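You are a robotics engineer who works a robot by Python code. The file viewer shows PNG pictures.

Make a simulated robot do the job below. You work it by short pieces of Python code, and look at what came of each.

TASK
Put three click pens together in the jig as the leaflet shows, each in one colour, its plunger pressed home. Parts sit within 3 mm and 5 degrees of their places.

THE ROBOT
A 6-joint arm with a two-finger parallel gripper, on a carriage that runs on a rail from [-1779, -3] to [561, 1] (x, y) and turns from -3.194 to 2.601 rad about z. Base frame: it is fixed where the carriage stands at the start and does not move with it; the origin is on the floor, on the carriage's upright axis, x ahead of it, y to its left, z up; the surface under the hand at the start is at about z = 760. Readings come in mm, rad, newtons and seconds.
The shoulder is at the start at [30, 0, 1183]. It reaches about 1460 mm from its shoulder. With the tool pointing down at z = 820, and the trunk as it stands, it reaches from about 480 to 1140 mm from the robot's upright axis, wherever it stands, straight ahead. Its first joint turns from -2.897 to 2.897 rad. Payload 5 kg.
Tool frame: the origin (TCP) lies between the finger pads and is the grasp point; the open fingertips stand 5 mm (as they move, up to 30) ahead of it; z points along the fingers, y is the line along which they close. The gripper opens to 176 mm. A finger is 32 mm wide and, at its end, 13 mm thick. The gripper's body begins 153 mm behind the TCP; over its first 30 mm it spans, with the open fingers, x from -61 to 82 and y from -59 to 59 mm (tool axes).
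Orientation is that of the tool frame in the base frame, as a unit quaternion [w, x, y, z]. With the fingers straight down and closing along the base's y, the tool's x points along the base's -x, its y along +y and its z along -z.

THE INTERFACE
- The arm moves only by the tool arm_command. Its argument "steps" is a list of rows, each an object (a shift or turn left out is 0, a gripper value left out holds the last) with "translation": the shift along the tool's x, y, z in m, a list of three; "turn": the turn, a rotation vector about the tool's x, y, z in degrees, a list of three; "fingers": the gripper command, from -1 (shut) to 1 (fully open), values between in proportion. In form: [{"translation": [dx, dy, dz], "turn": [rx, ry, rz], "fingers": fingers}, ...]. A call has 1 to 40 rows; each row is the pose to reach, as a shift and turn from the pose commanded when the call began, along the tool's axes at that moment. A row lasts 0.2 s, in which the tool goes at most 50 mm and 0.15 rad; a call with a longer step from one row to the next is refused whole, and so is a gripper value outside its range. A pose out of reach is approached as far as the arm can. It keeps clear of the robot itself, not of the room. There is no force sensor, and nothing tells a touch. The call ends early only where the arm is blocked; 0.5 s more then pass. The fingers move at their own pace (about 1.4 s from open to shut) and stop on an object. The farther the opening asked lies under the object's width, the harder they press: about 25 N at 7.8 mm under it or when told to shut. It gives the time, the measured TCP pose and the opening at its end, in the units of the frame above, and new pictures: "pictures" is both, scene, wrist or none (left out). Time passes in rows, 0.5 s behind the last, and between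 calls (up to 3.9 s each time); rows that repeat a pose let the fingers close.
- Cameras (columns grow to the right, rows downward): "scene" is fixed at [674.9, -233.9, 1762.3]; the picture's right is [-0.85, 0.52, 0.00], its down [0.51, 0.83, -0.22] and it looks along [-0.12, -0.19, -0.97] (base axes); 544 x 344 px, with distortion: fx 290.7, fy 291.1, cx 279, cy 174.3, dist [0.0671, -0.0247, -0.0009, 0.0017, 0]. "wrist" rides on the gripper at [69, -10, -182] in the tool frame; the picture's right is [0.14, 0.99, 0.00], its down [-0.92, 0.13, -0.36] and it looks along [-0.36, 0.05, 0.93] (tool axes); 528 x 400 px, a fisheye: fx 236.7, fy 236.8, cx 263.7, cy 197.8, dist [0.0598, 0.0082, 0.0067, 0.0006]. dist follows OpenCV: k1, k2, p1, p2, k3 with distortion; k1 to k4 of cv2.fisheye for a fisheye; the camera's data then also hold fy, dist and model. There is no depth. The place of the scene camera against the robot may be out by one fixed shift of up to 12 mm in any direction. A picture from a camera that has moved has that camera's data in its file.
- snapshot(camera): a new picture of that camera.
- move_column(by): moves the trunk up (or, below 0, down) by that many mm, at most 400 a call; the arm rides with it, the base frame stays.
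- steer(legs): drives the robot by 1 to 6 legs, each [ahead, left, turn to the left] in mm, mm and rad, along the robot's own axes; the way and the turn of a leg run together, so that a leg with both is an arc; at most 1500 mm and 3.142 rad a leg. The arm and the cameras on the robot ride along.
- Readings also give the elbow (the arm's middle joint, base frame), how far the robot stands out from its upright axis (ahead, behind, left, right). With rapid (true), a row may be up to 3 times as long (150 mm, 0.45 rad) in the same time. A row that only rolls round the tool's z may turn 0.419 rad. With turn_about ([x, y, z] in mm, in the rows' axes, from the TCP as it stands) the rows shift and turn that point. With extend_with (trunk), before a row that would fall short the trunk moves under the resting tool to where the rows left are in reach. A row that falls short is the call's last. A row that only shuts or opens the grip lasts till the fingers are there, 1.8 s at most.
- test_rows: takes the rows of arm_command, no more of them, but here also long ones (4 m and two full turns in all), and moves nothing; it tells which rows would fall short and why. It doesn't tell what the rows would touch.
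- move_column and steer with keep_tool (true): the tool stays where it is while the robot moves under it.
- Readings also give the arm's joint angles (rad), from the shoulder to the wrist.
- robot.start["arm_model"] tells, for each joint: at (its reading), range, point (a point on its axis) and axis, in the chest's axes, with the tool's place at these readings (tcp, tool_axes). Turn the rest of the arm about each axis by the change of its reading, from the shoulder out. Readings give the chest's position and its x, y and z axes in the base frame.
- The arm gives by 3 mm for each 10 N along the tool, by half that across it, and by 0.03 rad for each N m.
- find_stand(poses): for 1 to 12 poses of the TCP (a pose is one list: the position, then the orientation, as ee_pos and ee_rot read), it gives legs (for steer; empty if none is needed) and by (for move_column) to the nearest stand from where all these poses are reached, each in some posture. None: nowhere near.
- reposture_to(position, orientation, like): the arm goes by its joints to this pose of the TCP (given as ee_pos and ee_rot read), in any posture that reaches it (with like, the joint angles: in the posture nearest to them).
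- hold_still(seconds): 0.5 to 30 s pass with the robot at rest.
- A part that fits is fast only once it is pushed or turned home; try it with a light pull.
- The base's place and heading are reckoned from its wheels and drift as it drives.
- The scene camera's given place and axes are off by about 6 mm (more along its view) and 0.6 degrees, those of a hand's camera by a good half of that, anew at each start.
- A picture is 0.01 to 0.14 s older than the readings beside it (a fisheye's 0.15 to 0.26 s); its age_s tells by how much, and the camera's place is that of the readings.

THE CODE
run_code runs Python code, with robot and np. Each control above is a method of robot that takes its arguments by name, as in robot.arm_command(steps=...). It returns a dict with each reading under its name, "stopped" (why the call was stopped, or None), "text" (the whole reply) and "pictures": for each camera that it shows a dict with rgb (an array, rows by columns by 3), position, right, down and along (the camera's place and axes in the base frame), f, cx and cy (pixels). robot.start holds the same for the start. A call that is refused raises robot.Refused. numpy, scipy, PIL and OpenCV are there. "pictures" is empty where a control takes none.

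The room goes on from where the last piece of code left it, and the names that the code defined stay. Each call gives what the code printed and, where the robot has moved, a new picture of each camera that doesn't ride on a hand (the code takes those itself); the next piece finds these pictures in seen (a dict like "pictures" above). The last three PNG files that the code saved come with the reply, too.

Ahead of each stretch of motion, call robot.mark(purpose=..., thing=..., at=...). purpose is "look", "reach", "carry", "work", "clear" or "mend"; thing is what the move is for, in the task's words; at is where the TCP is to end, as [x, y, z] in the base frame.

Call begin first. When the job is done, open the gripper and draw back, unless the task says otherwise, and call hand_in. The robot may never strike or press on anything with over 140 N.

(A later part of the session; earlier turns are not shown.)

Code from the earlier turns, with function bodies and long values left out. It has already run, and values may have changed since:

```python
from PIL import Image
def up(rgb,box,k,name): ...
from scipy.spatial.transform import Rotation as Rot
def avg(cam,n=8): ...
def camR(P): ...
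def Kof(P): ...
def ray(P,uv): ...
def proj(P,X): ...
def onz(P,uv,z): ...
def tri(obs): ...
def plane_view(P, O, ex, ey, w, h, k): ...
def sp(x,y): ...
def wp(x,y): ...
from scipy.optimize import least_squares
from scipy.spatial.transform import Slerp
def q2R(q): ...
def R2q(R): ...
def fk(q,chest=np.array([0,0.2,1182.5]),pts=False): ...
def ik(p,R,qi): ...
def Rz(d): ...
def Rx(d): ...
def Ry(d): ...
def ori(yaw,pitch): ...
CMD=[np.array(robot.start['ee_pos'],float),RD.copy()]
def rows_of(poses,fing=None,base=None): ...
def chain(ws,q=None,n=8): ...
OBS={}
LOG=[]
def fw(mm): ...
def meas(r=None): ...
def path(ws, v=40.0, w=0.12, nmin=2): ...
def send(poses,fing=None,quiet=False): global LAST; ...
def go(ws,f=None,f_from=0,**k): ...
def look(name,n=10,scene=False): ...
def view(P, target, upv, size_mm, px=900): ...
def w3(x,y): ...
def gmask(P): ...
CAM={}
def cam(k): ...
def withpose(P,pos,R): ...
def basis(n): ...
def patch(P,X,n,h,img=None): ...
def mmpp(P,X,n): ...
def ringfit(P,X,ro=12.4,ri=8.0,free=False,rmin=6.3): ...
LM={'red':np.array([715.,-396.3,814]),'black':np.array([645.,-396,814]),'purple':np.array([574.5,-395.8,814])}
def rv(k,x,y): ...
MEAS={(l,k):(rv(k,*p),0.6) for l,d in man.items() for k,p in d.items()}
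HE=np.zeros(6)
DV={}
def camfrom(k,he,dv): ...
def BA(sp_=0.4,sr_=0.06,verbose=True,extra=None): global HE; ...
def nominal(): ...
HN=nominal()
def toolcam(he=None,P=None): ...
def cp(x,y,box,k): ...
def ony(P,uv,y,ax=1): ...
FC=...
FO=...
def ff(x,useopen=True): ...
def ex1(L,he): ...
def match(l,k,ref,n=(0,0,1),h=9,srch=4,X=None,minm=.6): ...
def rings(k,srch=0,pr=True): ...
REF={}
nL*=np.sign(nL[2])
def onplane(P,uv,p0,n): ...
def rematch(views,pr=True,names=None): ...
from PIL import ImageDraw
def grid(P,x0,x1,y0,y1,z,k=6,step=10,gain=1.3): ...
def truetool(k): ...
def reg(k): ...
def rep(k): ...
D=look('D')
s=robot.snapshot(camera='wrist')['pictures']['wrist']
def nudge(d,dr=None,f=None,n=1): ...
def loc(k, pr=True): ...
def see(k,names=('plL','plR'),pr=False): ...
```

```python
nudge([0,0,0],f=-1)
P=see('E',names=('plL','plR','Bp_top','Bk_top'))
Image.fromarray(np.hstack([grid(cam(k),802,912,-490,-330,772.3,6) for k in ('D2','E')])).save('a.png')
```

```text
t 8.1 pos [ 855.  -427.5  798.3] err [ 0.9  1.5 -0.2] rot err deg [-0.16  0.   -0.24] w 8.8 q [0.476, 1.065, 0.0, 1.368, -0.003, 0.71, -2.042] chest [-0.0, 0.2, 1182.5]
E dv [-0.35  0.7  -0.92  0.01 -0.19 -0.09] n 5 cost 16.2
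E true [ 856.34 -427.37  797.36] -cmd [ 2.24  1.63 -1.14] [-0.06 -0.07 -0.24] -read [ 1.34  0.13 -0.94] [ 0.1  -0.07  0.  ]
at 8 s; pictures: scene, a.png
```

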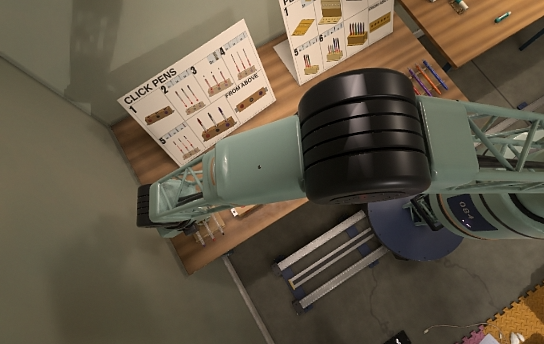

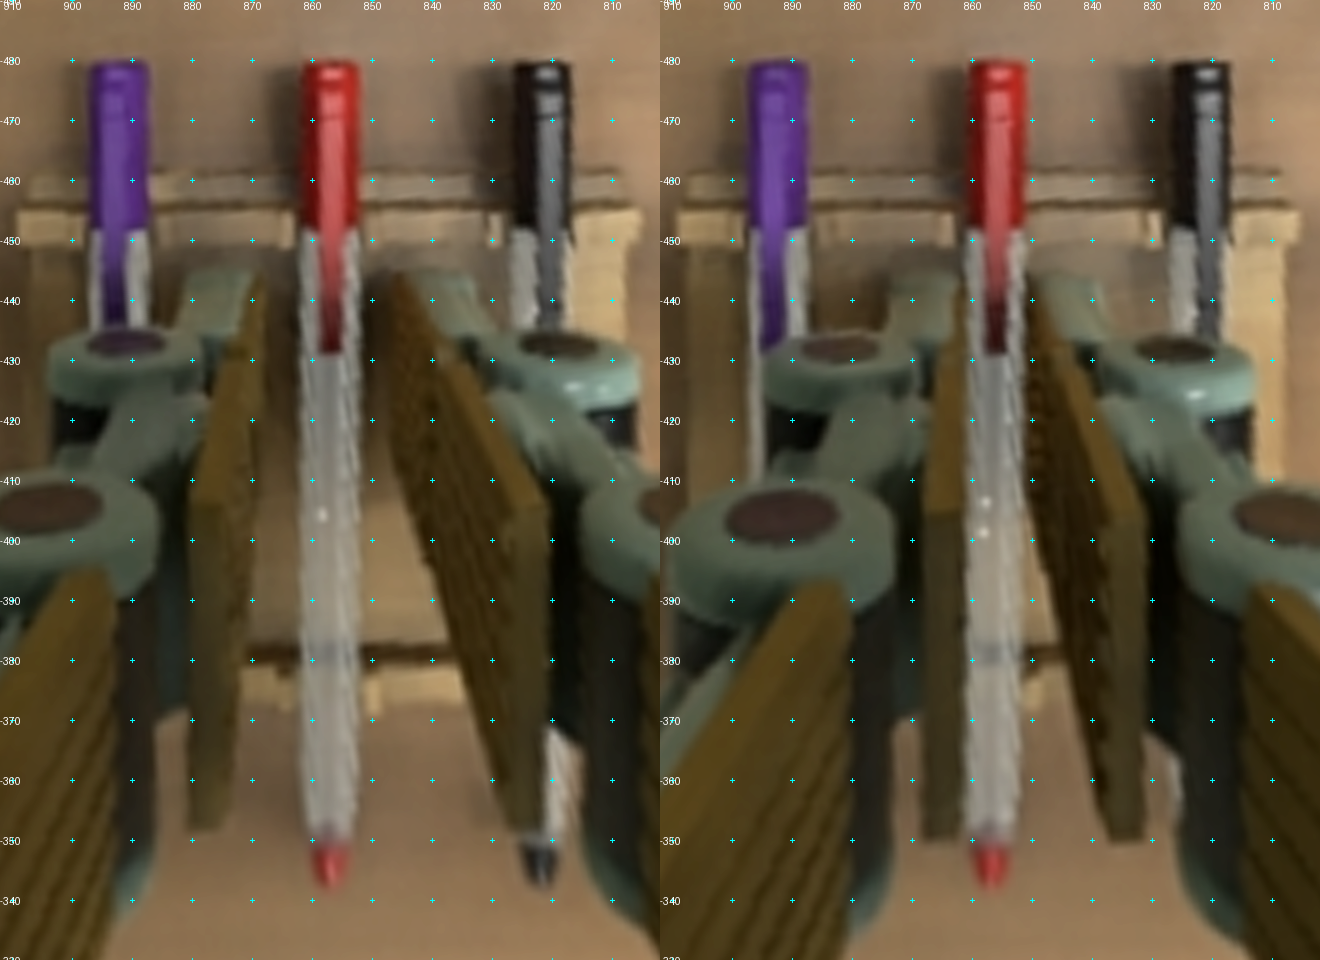

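```python
def hold(k,tip,top):
    p,R=truetool(k); a=R.T@(np.array(tip)-p); b=R.T@(np.array(top)-p); print('tip',a,'top',b); return a,b
def upright(H,R0):
    d=R0@(H[0]-H[1]); d/=np.linalg.norm(d); ax=np.cross(d,[0,0,-1.]); 
    return Rot.from_rotvec(ax/max(np.linalg.norm(ax),1e-9)*np.arcsin(np.linalg.norm(ax))).as_matrix()@R0
H=hold('E',[856.7,-342.3,772.3],[855.7,-479.7,772.3])
Ri=upright(H,ori(90,90)); pi_=LM['red']+[0,0,22]-Ri@H[0]; print(pi_,Ri)
ws=[(CMD[0]+[0,0,35],ori(90,0)),([800,-405,900],ori(90,35)),(pi_+[8,0,14],ori(90,80)),(pi_,Ri)]
P_=path(ws); print(len(P_)); print(np.array([p+R@H[0] for p,R in P_]))
print(robot.test_rows(steps=rows_of(P_))['text'])
```

```text
tip [-85.1    0.03  24.97] top [52.3   0.45 25.11]
[ 717.04 -368.19  915.01] [[ 0. -1.  0.]
 [ 0.  0. -1.]
 [ 1.  0.  0.]]
17
[[ 854.07 -343.9   795.62]
 [ 853.21 -343.78  817.67]
 [ 847.49 -343.16  828.42]
 [ 837.83 -342.9   832.64]
 [ 825.9  -343.81  832.91]
 [ 813.37 -346.07  831.65]
 [ 801.91 -349.05  830.75]
 [ 791.67 -351.64  831.04]
 [ 780.59 -353.67  831.98]
 [ 769.09 -355.66  833.38]
 [ 757.65 -358.11  835.08]
 [ 746.77 -361.53  836.91]
 [ 736.96 -366.41  838.69]
 [ 728.7  -373.26  840.21]
 [ 722.39 -382.26  839.81]
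 [ 718.25 -390.05  833.03]
 [ 716.76 -393.25  829.93]]
every row is in reach
at 8 s; pictures: scene
```

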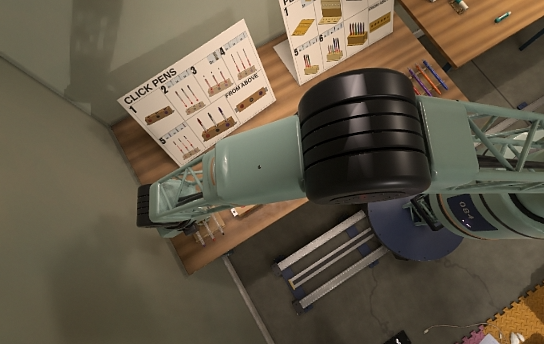

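```python
robot.mark(purpose='carry',thing='red barrel',at=[717,-368,852])
go(ws,v=28)
P=see('F',names=(),pr=True); up(P['rgb'],(0,0,528,400),3,'a.png'); up(P['rgb'],(200,200,340,340),8,'b.png')
p,R=truetool('F'); print('tip',p+R@H[0],'axis',R@(H[0]-H[1])/137.4,LM['red'])
```

```text
t 11.9 pos [ 716.6 -366.9  917. ] err [-0.44  1.29  1.99] rot err deg [-0.05  0.17  0.23] w 8.8 q [0.049, 1.189, 0.0, 1.906, -1.623, 1.569, -0.052] chest [-0.1, 0.3, 1182.5]
F red [-0.35 -9.16  0.99] 9.5
F dv [-0.25 -0.11 -0.15 -0.    0.04  0.05] n 0 cost 2.2
F true [ 717.07 -366.6   917.36] -cmd [0.02 1.59 2.36] [-0.05  0.11  0.14] -read [0.47 0.3  0.36] [ 0.01 -0.06 -0.08]
tip [ 716.69 -391.73  832.31] axis [-0. -0. -1.] [ 716.76 -393.25  807.93]
at 12 s; pictures: scene, a.png, b.png
```

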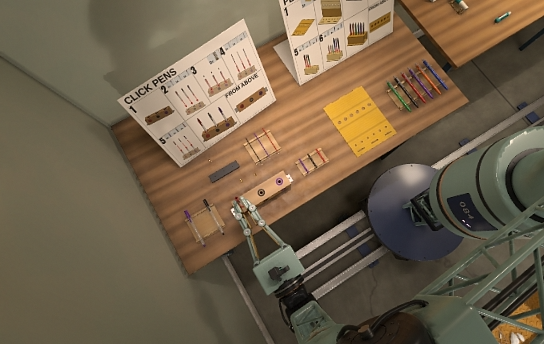

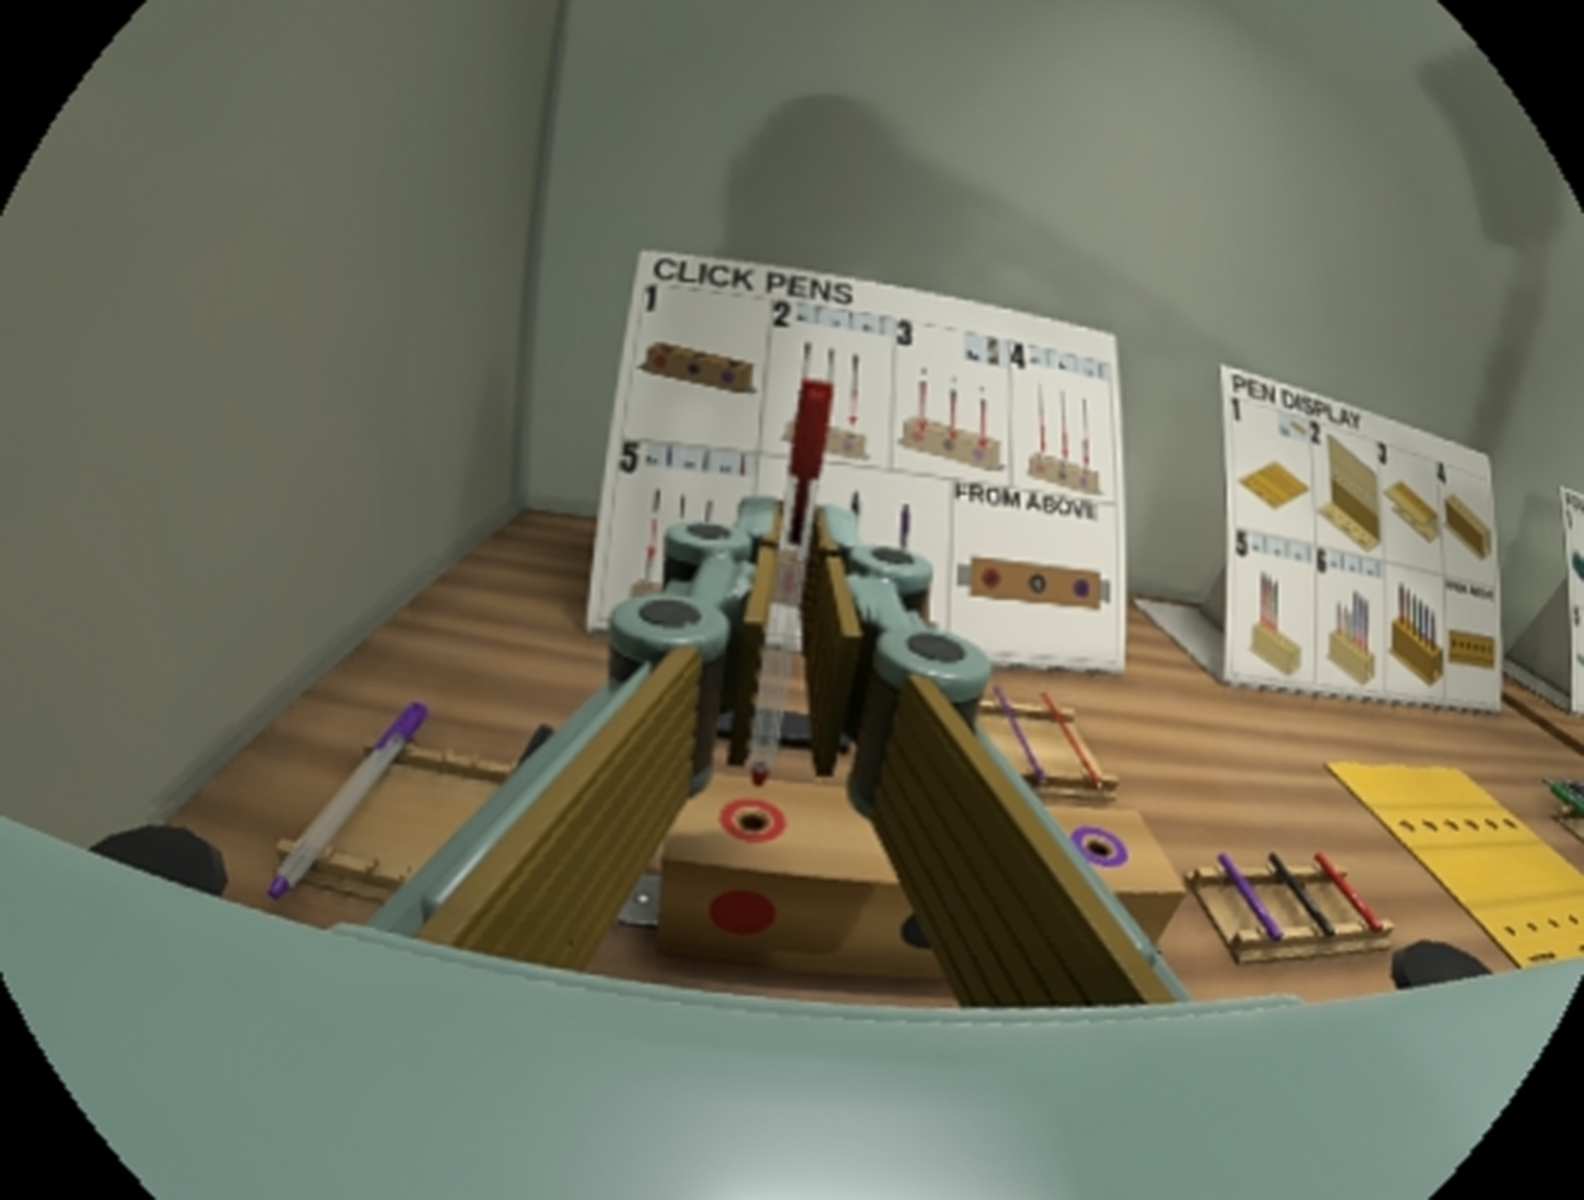

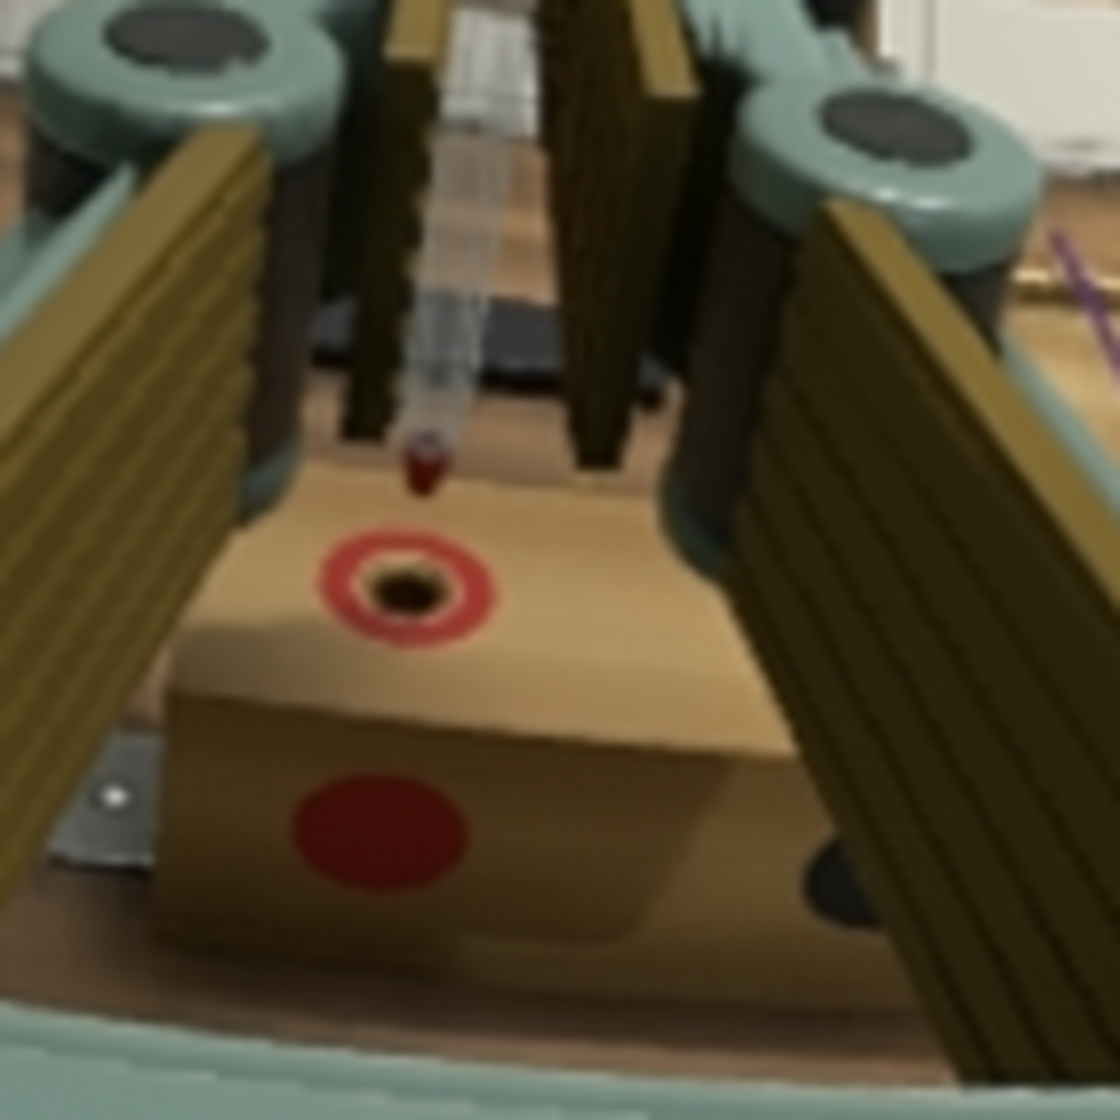

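```python
def ff(x):
    he=x[:6]; T=toolcam(he); hw,zt,zp,yo,hw2,zo=x[6:]; out=[]
    for w,sy,sx,uv in FO: out.append((proj(T,[sx*hw,sy*w/2,zo])[0]-uv)/.5)
    for w,sy,sx,t,uv in FC:
        X=[sx*hw,sy*w/2,zt] if t=='t' else [sx*hw2,sy*(w/2+yo),zp]
        out.append((proj(T,X)[0]-uv)/.6)
    out+=[he[3:]/.6,he[:3]/8,[(zo-5)/4]]
    return np.concatenate(out)
r=least_squares(ff,np.r_[HE,15,25,-70,2,15,5]); print(r.x,r.cost*2)
HF=r.x[:6].copy(); HFI=np.linalg.cholesky(np.linalg.inv(np.linalg.inv(r.jac.T@r.jac)[:6,:6]+np.diag([.2,.2,.3,.02,.02,.02])**2)).T
F=OBS['F']
for c in ('red','purple'):
    o=ringfit(cam('F'),LM[c]+[0,-9,0],ro=12.1,ri=7.8); print(c,o)
    if o: MEAS[(c,'F')]=(o[0],.2)
for l,uv in [('Lar',(991,578)),('Lak',(1038,583)),('Lap',(1081,588)),('yb1',(1408,825)),('ys1',(1510,930))]: MEAS[(l,'F')]=(np.array(w3(*uv)),.5)
sd=BA(.5,.12,extra=ex1)
for l in ('red','black','purple','Bk_top','Bp_top','ys1','Pp'): print(l,LM[l],sd[l])
print(toolcam()['position'])
for k in OBS: rep(k)
```

```text
[  0.06  -0.2    4.32  -0.2    0.05   0.02  15.41  30.96 -61.3    2.84  15.46   3.98] 21.25376192887718
red (array([250.37, 272.55]), array([-0.44, -0.95,  1.92]), np.float64(10.6057133173768))
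purple None
HE [ 0.47  0.81  2.47 -0.21 -0.09  0.09] sd [0.33 0.58 0.78 0.12 0.08 0.08] cost 66.1272719701916 106
0 [-0.05  0.23 -0.26 -0.11  0.1   0.29] n 15 rms 0.13 worst sl2 0.57
A [ 0.28 -0.46  0.67 -0.04 -0.02 -0.28] n 14 rms 0.09 worst sl1 0.26
B [-0.14  0.28  0.05  0.02  0.02 -0.12] n 17 rms 0.15 worst plR 0.52
C [0.   0.02 0.55 0.04 0.25 0.06] n 8 rms 0.12 worst plR 0.29
D [-0.18 -0.35  0.4  -0.03  0.06  0.13] n 6 rms 0.05 worst Bp_top 0.11
D2 [ 0.48  0.11 -0.52  0.01 -0.17 -0.05] n 5 rms 0.11 worst plR 0.27
E [-0.19  0.33 -0.65  0.04 -0.09 -0.05] n 5 rms 0.13 worst plR 0.34
F [-0.16 -0.18 -0.19  0.22 -0.06 -0.04] n 6 rms 0.35 worst Lar 0.63
red [ 716.9  -393.45  811.73] [0.4  0.44 0.67]
black [ 646.97 -393.5   811.73] [0.47 0.44 0.69]
purple [ 576.99 -393.68  811.66] [0.53 0.46 0.69]
Bk_top [ 820.93 -478.86  775.58] [0.46 0.5  1.35]
Bp_top [ 892.07 -478.83  775.09] [0.59 0.54 1.88]
ys1 [ 270.88 -373.11  761.69] [0.76 0.84 1.04]
Pp [ 471.29 -403.    773.65] [1.13 0.86 1.58]
[  66.51   -8.91 -180.33]
0 true [ 320.37 -685.47 1024.06] -cmd [ 0.57  0.23 -0.24] [-0.14  0.01  0.22] -read [ 0.57  0.23 -0.24] [-0.14  0.01  0.22]
A true [ 558.28 -560.63  968.11] -cmd [-1.72 -0.63 -1.89] [-0.26  0.36 -0.17] -read [-0.12 -0.93  0.41] [-0.11  0.03 -0.34]
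B true [ 700.21 -385.25  935.12] -cmd [ 0.21 -0.25  0.12] [-0.16  0.27 -0.13] -read [-0.59 -0.75  0.62] [-0.04  0.08  0.03]
C true [ 850.39 -425.33  865.48] -cmd [-1.61  0.67  0.48] [ 0.17  0.89 -0.11] -read [-0.81  0.87  0.18] [0.09 0.33 0.05]
D true [ 859.04 -428.39  798.55] -cmd [2.34 0.61 0.05] [-0.05  0.23 -0.14] -read [-1.26 -0.19  0.85] [-0.05  0.07  0.1 ]
D2 true [ 857.   -428.09  797.95] -cmd [ 2.9   0.91 -0.55] [-0.07 -0.06 -0.2 ] -read [ 2.   -0.49 -0.55] [ 0.09 -0.06  0.05]
E true [ 856.12 -427.65  797.68] -cmd [ 2.02  1.35 -0.82] [-0.03  0.04 -0.2 ] -read [ 1.12 -0.15 -0.62] [0.13 0.04 0.04]
F true [ 716.98 -366.4   916.61] -cmd [-0.06  1.79  1.6 ] [0.17 0.01 0.05] -read [ 0.38  0.5  -0.39] [ 0.23 -0.16 -0.18]
at 12 s; pictures: none, as the robot has not moved
```

```python
# leaflet plane from its marks, and more patches on it
PL=LM['Lak'].copy()
newL={'L3':(100,605),'L4':(80,290),'Lspr':(85,368),'Lj4':(390,190),'Lj3':(335,460),'Lj2':(358,680),'LFR':(420,410),'LVE':(460,150),'Lcor':(680,148),'Lpen':(462,523)}
for l,uv in newL.items(): LM[l]=onplane(cam('A'),w3(*uv),PL,nL); REF[l]=('A',nL,16,.25)
for l,uv in [('L3',(905,333)),('L4',(1017,354)),('Lspr',(993,351)),('Lj3',(948,446))]:
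    print(l,tri([(cam('A'),w3(*newL[l])),(cam('F'),w3(*uv))]),LM[l])
Image.fromarray(np.hstack([grid(cam(k),802,912,-490,-330,775.3,4) for k in 'ABCD'])).save('a.png')
```

```text
L3 (array([ 635.21, -774.14,  989.97]), [array([-0.55,  0.86]), array([0.24, 0.34])]) [ 635.22 -775.02  988.43]
L4 (array([ 536.08, -783.8 ,  990.65]), [array([-0.8 ,  0.98]), array([0.31, 0.29])]) [ 535.6  -785.58  988.47]
Lspr (array([ 558.36, -780.7 ,  989.1 ]), [array([-0.6 ,  0.76]), array([0.24, 0.24])]) [ 558.27 -782.39  987.1 ]
Lj3 (array([ 591.79, -735.  ,  909.13]), [array([-0.58,  0.78]), array([0.36, 0.31])]) [ 590.43 -734.02  909.66]
at 12 s; pictures: a.png
```

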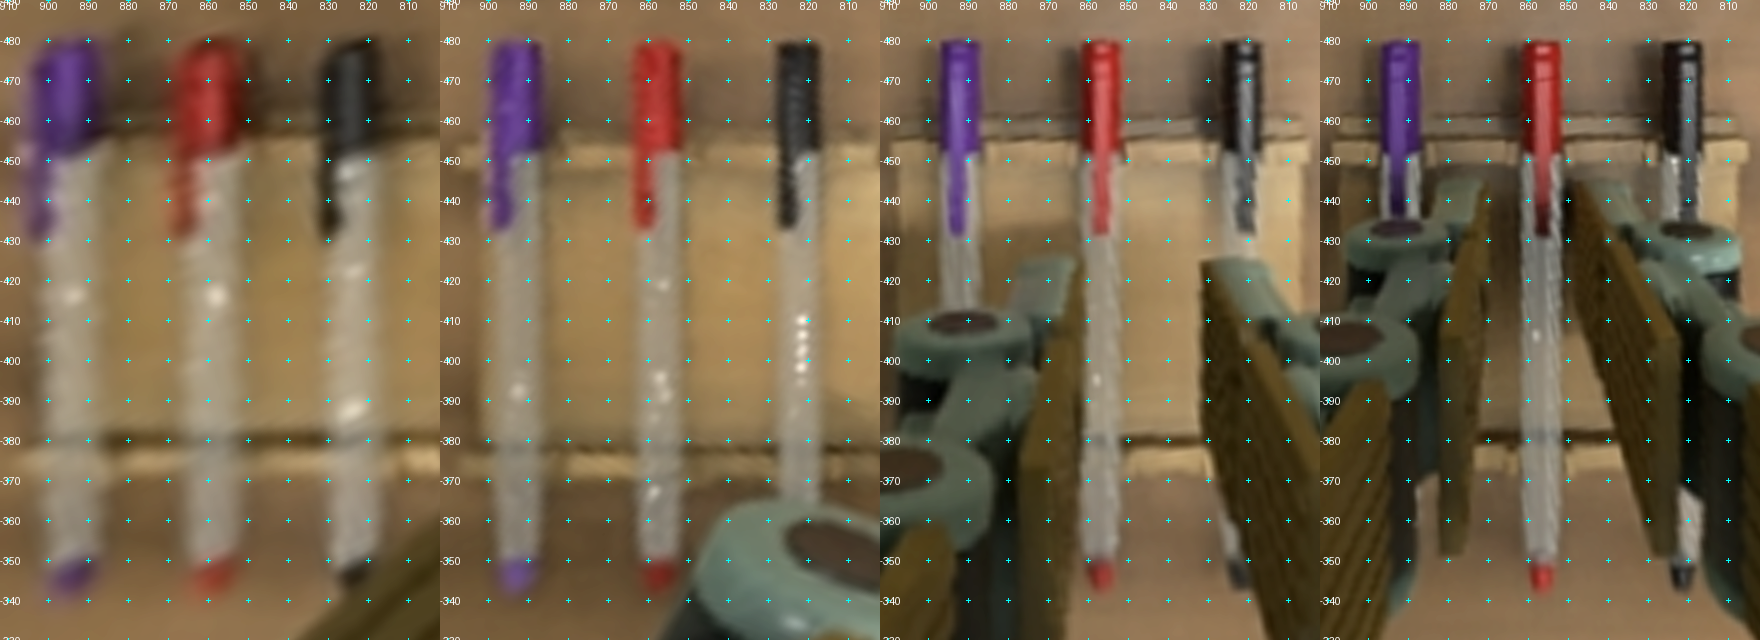

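```python
Ls=[l for l in REF if l[0]=='L']
rematch(['0','B','C','F'],names=Ls); print()
def ex1(L,he):
    X=np.array([L[l] for l in L if l[0]=='L']); c=X.mean(0); n=np.linalg.svd(X-c)[2][2]; n*=np.sign(n[2])
    return np.r_[HFI@(he-HF),(X-c)@n/.15]
sd=BA(.5,.12,extra=ex1)
X=np.array([LM[l] for l in sd if l[0]=='L']); PL=X.mean(0); nL=np.linalg.svd(X-PL)[2][2]; nL*=np.sign(nL[2]); print(nL)
for l in ('red','black','purple','Bk_top','Bp_top','ys1','Pp'): print(l,LM[l],sd[l])
def axisx(P,x,y0,y1,z,hw=9):
    # centre in x of a rod lying along y, by mirror symmetry of its profile
    g=plane_view(P,[x-hw-4,y0,z],[1,0,0],[0,1,0],2*hw+8,y1-y0,10).astype(float).mean(0); n=len(g); best=[]
    for s in range(-35,36):
        c=n//2+s; a=g[c-hw*10:c+hw*10+1]; t=np.linspace(-1,1,len(a))[:,None]; d=a-a[::-1]; d=d-t*(t*d).sum(0)/(t*t).sum(); best.append((d**2).mean())
    return x+(np.argmin(best)-35)/10
for xb in (892.3,856.7,821.3):
    xs={k:axisx(cam(k),xb,-420,-385,776,hw=9 if k!='A' else 11) for k in 'AB'}; xs['C']=axisx(cam('C'),xb,-472,-458,776,7)
    A_=np.array([[1,(xb-cam(k)['position'][0])/(cam(k)['position'][2]-776)] for k in xs]); print(xs,np.linalg.lstsq(A_,list(xs.values()),rcond=None)[0])
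```

```text
Ldp 0 0.89 [-0.02 -0.1 ] | Lap 0 0.95 [-0.09 -0.77] | Lap F 0.98 [ 0.83 -1.32] | Lak 0 0.95 [-0.5  -0.41] | Lak F 0.97 [ 0.7  -0.88] | Lar 0 0.97 [-0.48  0.1 ] | Lar F 0.97 [ 0.77 -0.84] | L3 F 0.99 [ 0.53 -2.49] | L4 F 0.98 [ 0.4 -2.5] | Lspr F 0.93 [ 0.39 -2.39] | Lj4 0 0.97 [ 0.43 -0.35] | Lj4 F 0.99 [ 0.31 -1.68] | Lj3 0 0.96 [ 0.9  -0.05] | Lj3 F 0.96 [ 1.21 -1.66] | LFR 0 0.93 [0.27 1.08] | LFR F 0.96 [ 0.63 -1.37] | LVE 0 0.95 [ 0.03 -0.24] | LVE F 0.95 [ 0.75 -1.62] | Lcor 0 0.98 [-1.03 -0.58] | Lcor F 0.98 [ 0.8  -0.17] | Lpen 0 0.99 [-0.33  0.14] | 
HE [ 0.48  0.61  3.13 -0.24 -0.09  0.09] sd [0.33 0.56 0.75 0.11 0.08 0.08] cost 74.6477423985637 138
0 [-0.16  0.14 -0.21 -0.12  0.1   0.32] n 21 rms 0.13 worst sl2 0.54
A [ 0.53 -0.34  0.81 -0.05 -0.   -0.22] n 23 rms 0.08 worst sl1 0.24
B [-0.21  0.28 -0.02  0.01  0.01 -0.1 ] n 17 rms 0.15 worst plR 0.53
C [-0.02  0.02  0.54  0.04  0.24  0.06] n 8 rms 0.12 worst plR 0.29
D [-0.2  -0.32  0.41 -0.02  0.05  0.13] n 6 rms 0.05 worst Bp_top 0.11
D2 [ 0.47  0.13 -0.51  0.01 -0.18 -0.04] n 5 rms 0.11 worst plR 0.27
E [-0.2   0.36 -0.65  0.04 -0.09 -0.04] n 5 rms 0.13 worst plR 0.34
F [-0.12 -0.28 -0.27  0.38 -0.11 -0.09] n 14 rms 0.16 worst ys1 0.67
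[-0.09  0.86  0.49]
red [ 716.93 -393.31  811.19] [0.4  0.45 0.65]
black [ 647.06 -393.36  811.2 ] [0.47 0.45 0.67]
purple [ 577.14 -393.55  811.13] [0.53 0.46 0.67]
Bk_top [ 820.94 -478.66  775.07] [0.46 0.51 1.35]
Bp_top [ 892.01 -478.63  774.63] [0.59 0.56 1.9 ]
ys1 [ 270.85 -372.94  760.64] [0.77 0.82 0.86]
Pp [ 471.53 -402.89  773.12] [1.13 0.86 1.55]
{'A': np.float64(894.0999999999999), 'B': np.float64(892.6999999999999), 'C': np.float64(892.4)} [892.01   1.75]
{'A': np.float64(858.6), 'B': np.float64(856.9000000000001), 'C': np.float64(856.6)} [856.4    1.97]
{'A': np.float64(823.4), 'B': np.float64(821.5), 'C': np.float64(821.0)} [821.1    2.28]
at 12 s; pictures: none, as the robot has not moved
```

```python
def holdpx(k,uv_tip,uv_top,z):
    return hold(k,onz(cam(k),uv_tip,z)[0],onz(cam(k),uv_top,z)[0])
Eold=withpose(OBS['E'],[0,0,0],np.eye(3))
Image.fromarray(grid(cam('E'),827,887,-490,-330,776.2,7)).save('b.png')
H=hold('E',[856.7,-342.8,776.2],[855.7,-479.4,776.2])
def tipw(k,H):
    p,R=truetool(k); a=R@(H[0]-H[1]); return p+R@H[0],a/np.linalg.norm(a)
t,a=tipw('F',H); print(t,a,LM['red'])
d=LM['red']+[0,0,1]-t; print(d)
go([(CMD[0]+d*[1,1,.4],CMD[1]),(CMD[0]+d,CMD[1])],v=8)
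def see(k,names=None,pr=False):
    P=look(k); reg(k); rings(k,pr=pr)
    for l in (names if names is not None else [l for l in REF if l[0]=='L' or l[:2] in('pl','ys','yb','sl')]):
        if not any(m[0]==l for m in MEAS): continue
        ref,n,h,s=REF[l]
        if l[0]=='L': n=nL
        o=match(l,k,ref,n,h,srch=5)
        if o is not None and o[1]>.9: MEAS[(l,k)]=(o[0],s)
    loc(k); return P
P=see('G',pr=True); t,a=tipw('G',H); print(t,a,t-LM['red']); up(P['rgb'],(215,225,295,305),12,'a.png')
```

```text
tip [-84.82  -0.31  21.46] top [51.78  0.22 21.51]
[ 717.01 -387.36  831.1 ] [ 0.    0.01 -1.  ] [ 716.93 -393.31  811.19]
[ -0.08  -5.95 -18.9 ]
t 12.9 pos [ 717.5 -372.3  895.5] err [ 0.54  1.84 -0.6 ] rot err deg [0.06 0.05 0.23] w 8.8 q [0.059, 1.22, 0.0, 1.887, -1.632, 1.569, -0.04] chest [0.1, 0.2, 1182.5]
G red [-0.8  -0.82  0.96] 17.1
G purple [-0.59 -0.94  1.4 ] 10.0
G dv [ 0.54  1.04 -0.01 -0.03 -0.03 -0.02] n 14 cost 19.5
G true [ 716.99 -373.38  897.39] -cmd [0.03 0.77 1.29] [-0.08  0.07  0.11] -read [-0.51 -1.08  1.89] [-0.14  0.02 -0.12]
[ 716.97 -395.03  812.62] [-0. -0. -1.] [ 0.04 -1.72  1.42]
at 13 s; pictures: scene, b.png, a.png
```

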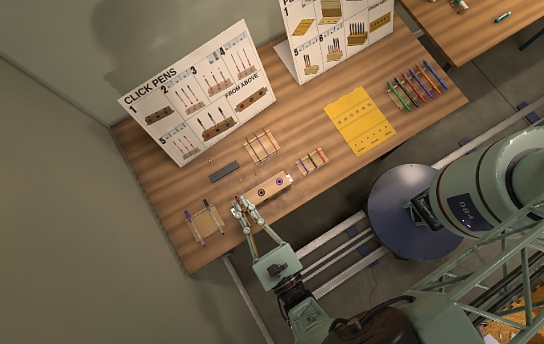

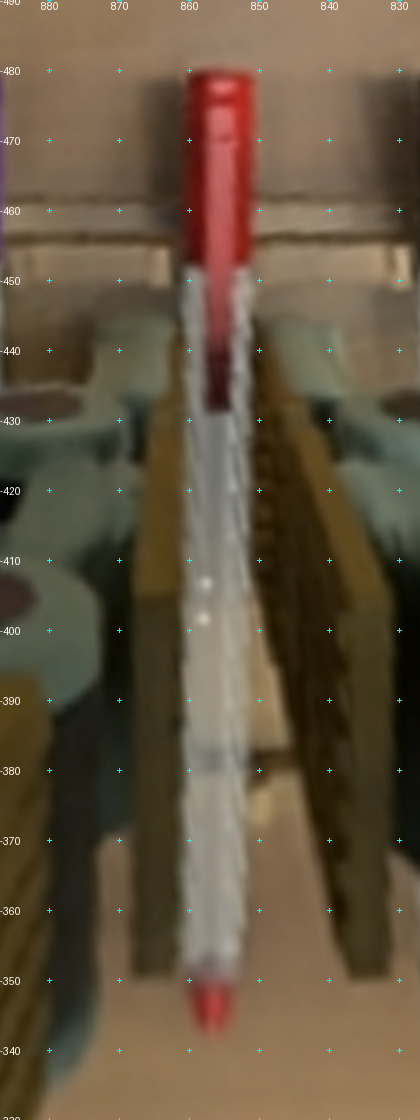

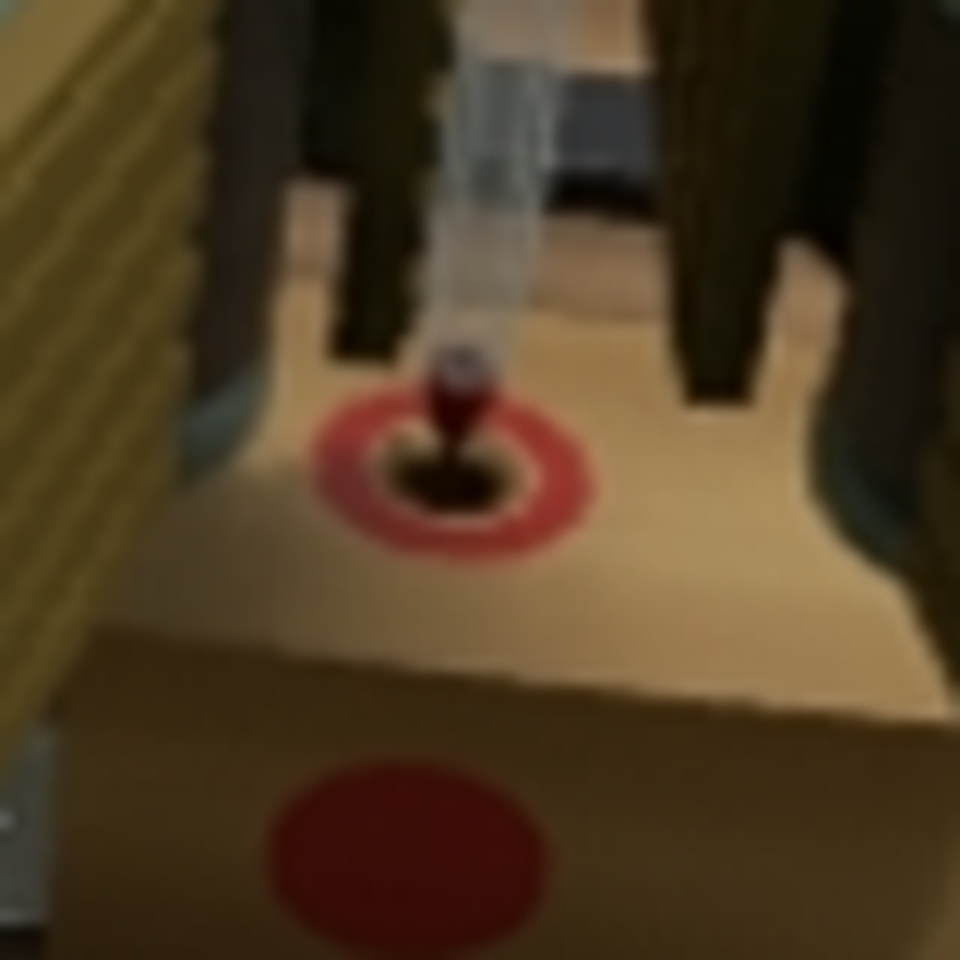

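```python
go([(CMD[0]+[0,1.3,-7],CMD[1]),(CMD[0]+[0,1.3,-38],CMD[1])],v=7)
P=see('G2',pr=True); t,a=tipw('G2',H); print(t,a,t-LM['red']); up(P['rgb'],(200,110,330,290),7,'a.png')
def dheld(k1,k2,box=(240,120,290,270)):
    a=OBS[k1]['rgb'][box[1]:box[3],box[0]:box[2]]; b=OBS[k2]['rgb'][box[1]:box[3],box[0]:box[2]]
    up(np.hstack([a,b]),(0,0,2*a.shape[1],a.shape[0]),8,'b.png')
dheld('G','G2')
```

```text
t 14.5 pos [ 715.7 -374.2  857.2] err [-1.26 -1.36 -0.9 ] rot err deg [ 0.23 -0.   -0.06] w 8.8 q [0.058, 1.276, 0.0, 1.848, -1.63, 1.566, -0.019] chest [-0.0, 0.2, 1182.5]
G2 purple [-1.64 -2.49  1.55] 11.0
G2 dv [ 0.23  1.66 -0.85 -0.12 -0.03  0.15] n 13 cost 31.9
G2 true [ 716.73 -372.38  857.72] -cmd [-0.23  0.47 -0.38] [ 0.17 -0.03  0.25] -read [1.03 1.82 0.52] [-0.06 -0.03  0.31]
[ 716.92 -393.66  772.86] [ 0.  0. -1.] [ -0.01  -0.35 -38.33]
at 14 s; pictures: scene, a.png, b.png
```

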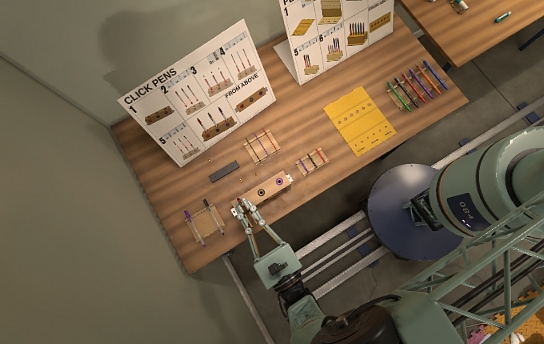

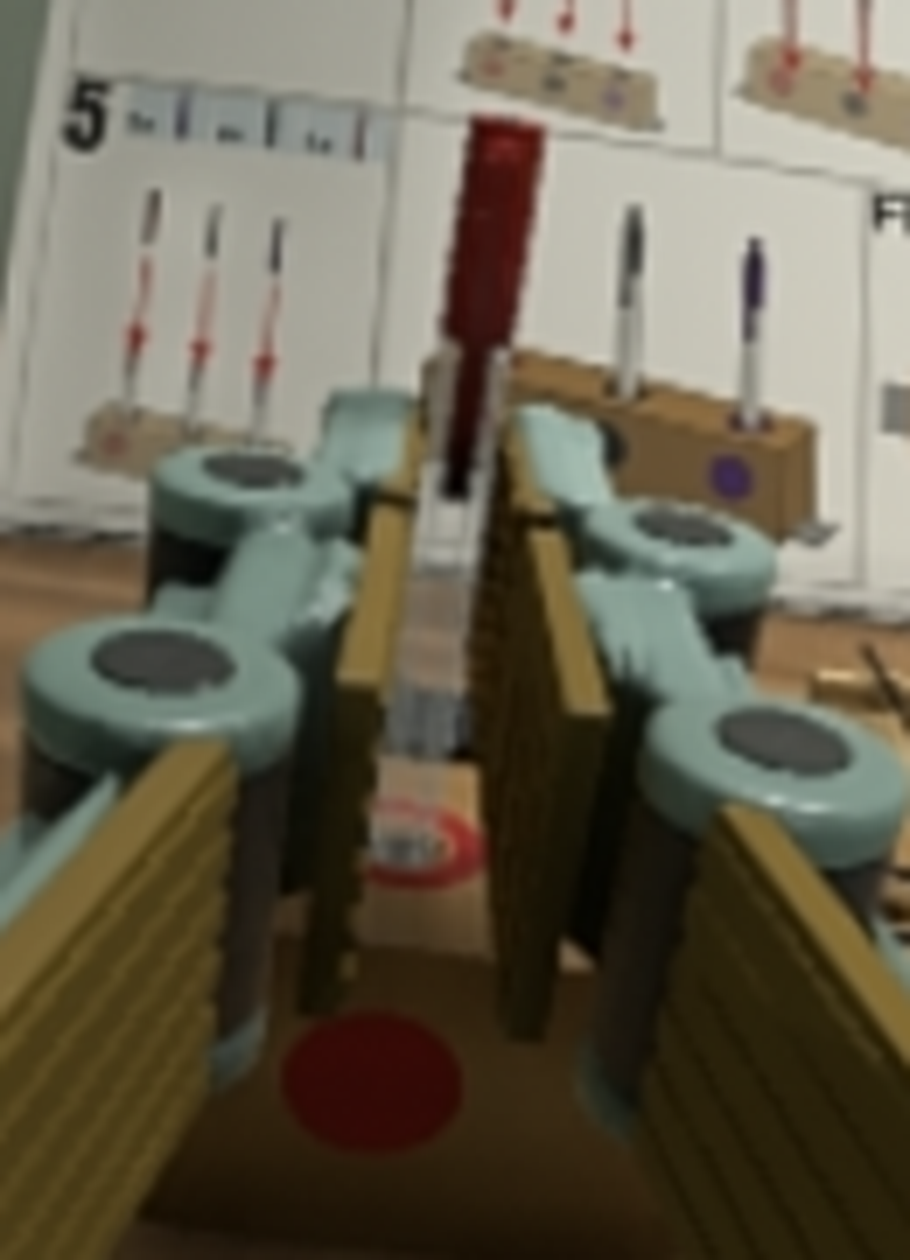

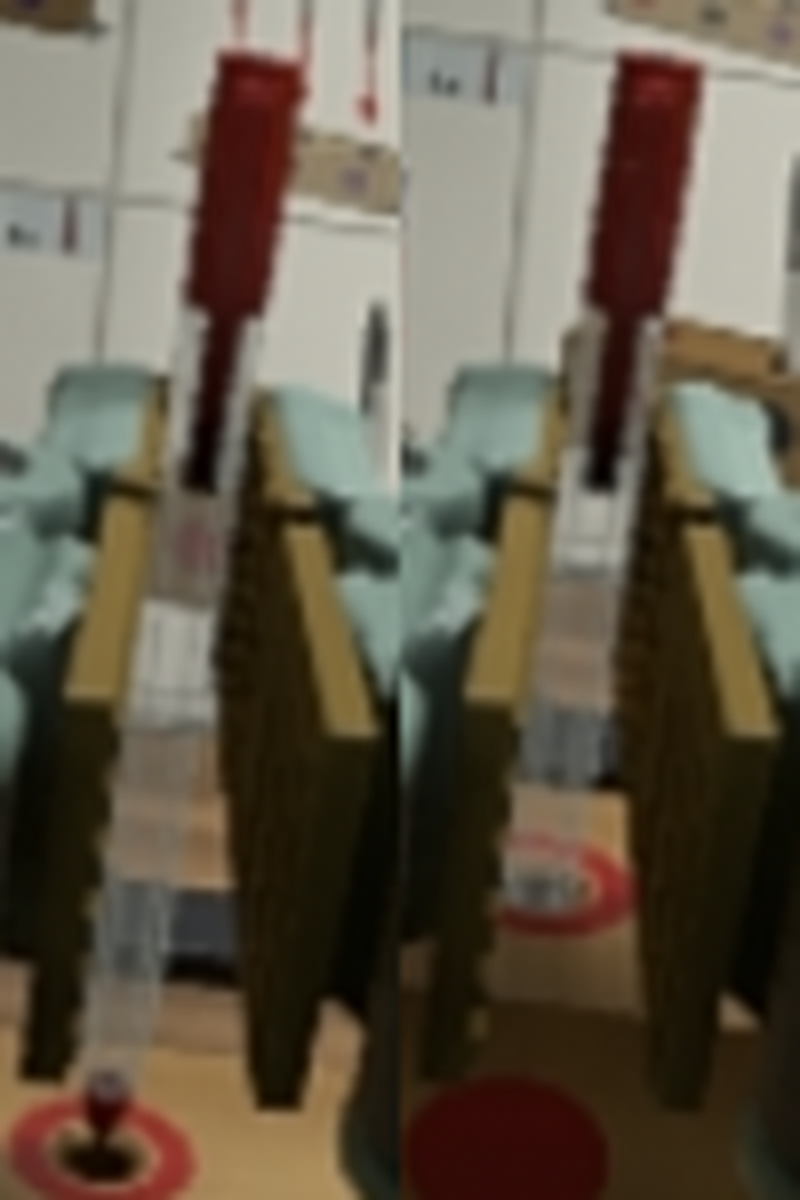

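```python
robot.mark(purpose='clear',thing='red barrel',at=[717,-325,875])
nudge([0,0,0],f=fw(22))
P=see('G3'); dheld('G2','G3')
def side(P,x0,x1,z0,z1,y,k=8,step=10,gain=1.2,flip=False):
    im=Image.fromarray(np.clip(plane_view(P,[x1,y,z1],[-1,0,0],[0,0,-1],x1-x0,z1-z0,k)*gain,0,255).astype(np.uint8)); d=ImageDraw.Draw(im)
    for x in range(int(np.ceil(x0/step))*step,int(x1)+1,step):
        d.text(((x1-x)*k-8,0),str(x),fill=(0,0,255))
        for z in range(int(np.ceil(z0/step))*step,int(z1)+1,step):
            u,v=(x1-x)*k,(z1-z)*k; d.line([u-2,v,u+2,v],fill=(0,255,255)); d.line([u,v-2,u,v+2],fill=(0,255,255))
    for z in range(int(np.ceil(z0/step))*step,int(z1)+1,step): d.text((0,(z1-z)*k-5),str(z),fill=(0,0,255))
    return np.array(im)
Image.fromarray(np.hstack([side(cam(k),692,742,800,925,-393.3) for k in ('G2','G3')])).save('a.png')
```

```text
t 15.0 pos [ 715.6 -374.3  857. ] err [-1.36 -1.46 -1.1 ] rot err deg [ 0.23  0.11 -0.06] w 22.3 q [0.058, 1.278, 0.0, 1.848, -1.628, 1.567, -0.021] chest [-0.0, 0.2, 1182.5]
G3 dv [ 0.34  0.29 -0.47  0.01 -0.07 -0.02] n 12 cost 16.8
G3 true [ 716.3  -373.54  857.48] -cmd [-0.66 -0.69 -0.62] [ 0.25 -0.03  0.08] -read [0.7  0.76 0.48] [ 0.01 -0.14  0.13]
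at 15 s; pictures: scene, b.png, a.png
```

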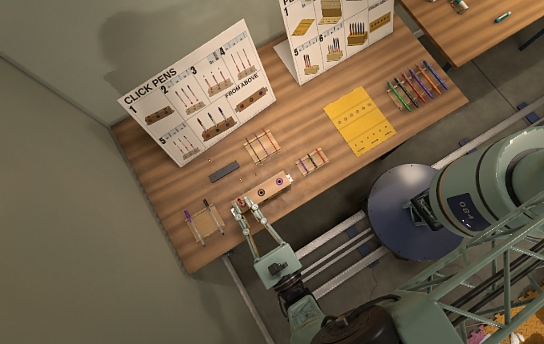

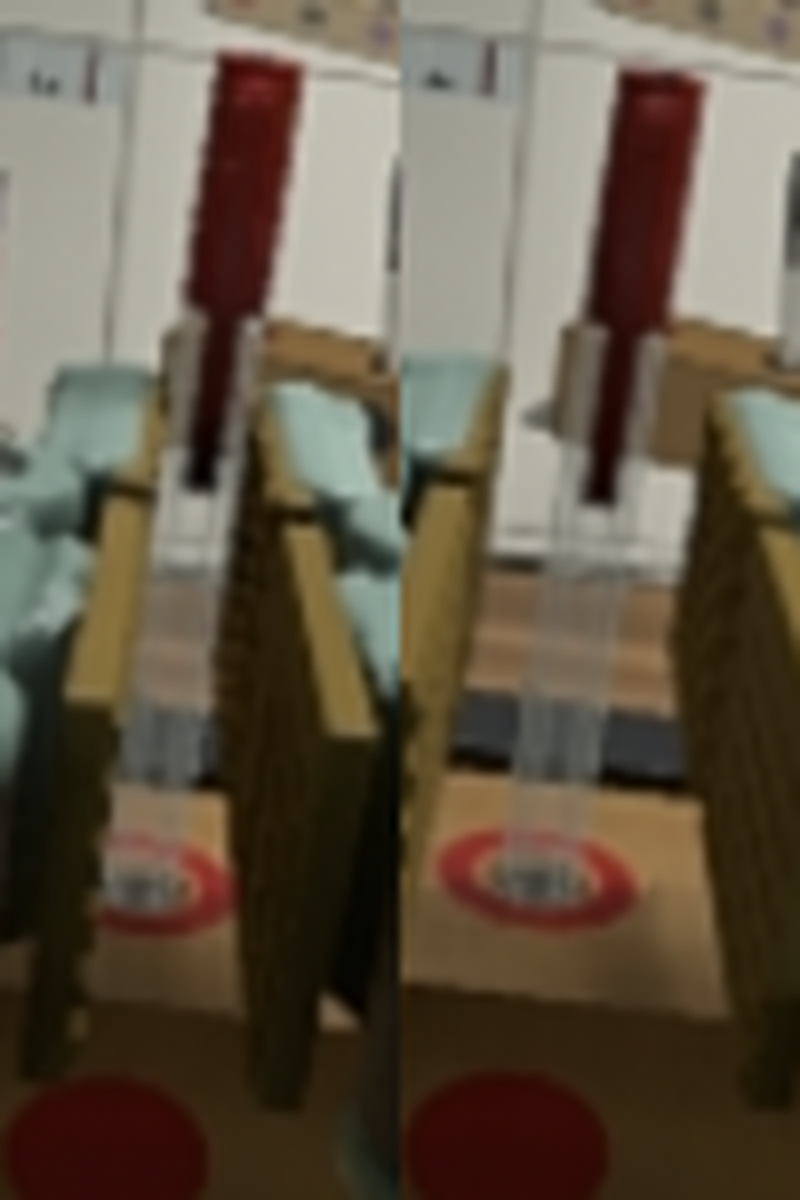

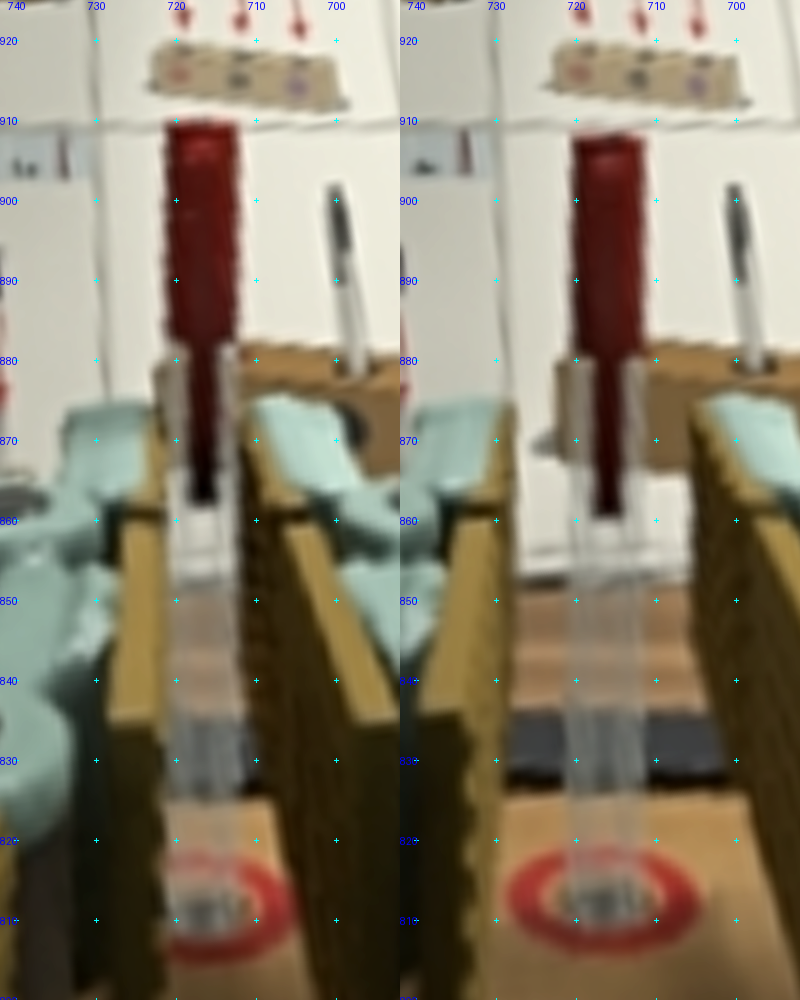

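```python
robot.mark(purpose='reach',thing='black barrel',at=[821,-428,798])
def safe_first(ws,**k): return path(ws,**k)
go([(CMD[0]+[1,26,2],CMD[1]),([775,-355,868],ori(90,55)),([818,-420,845],ori(90,6)),([819.3,-428.5,822],ori(90,0)),([819.3,-428.5,798.5],ori(90,0))],v=26)
P=see('K1',names=['plL','plR','Bp_top','Bk_top']); Image.fromarray(grid(cam('K1'),790,910,-490,-330,776.2,6)).save('a.png'); up(P['rgb'],(0,0,528,400),2,'b.png')
```

```text
t 19.2 pos [ 819.4 -429.1  797. ] err [ 0.1 -0.6 -1.5] rot err deg [-0.16 -0.   -0.16] w 22.3 q [0.496, 1.028, 0.0, 1.468, -0.005, 0.646, -2.061] chest [-0.1, 0.2, 1182.5]
K1 dv [-0.49  1.09 -0.62  0.07 -0.04  0.07] n 6 cost 15.2
K1 true [ 819.96 -429.64  797.73] -cmd [ 0.66 -1.14 -0.77] [-0.1   0.07 -0.14] -read [ 0.56 -0.54  0.73] [0.06 0.07 0.02]
at 19 s; pictures: scene, a.png, b.png
```

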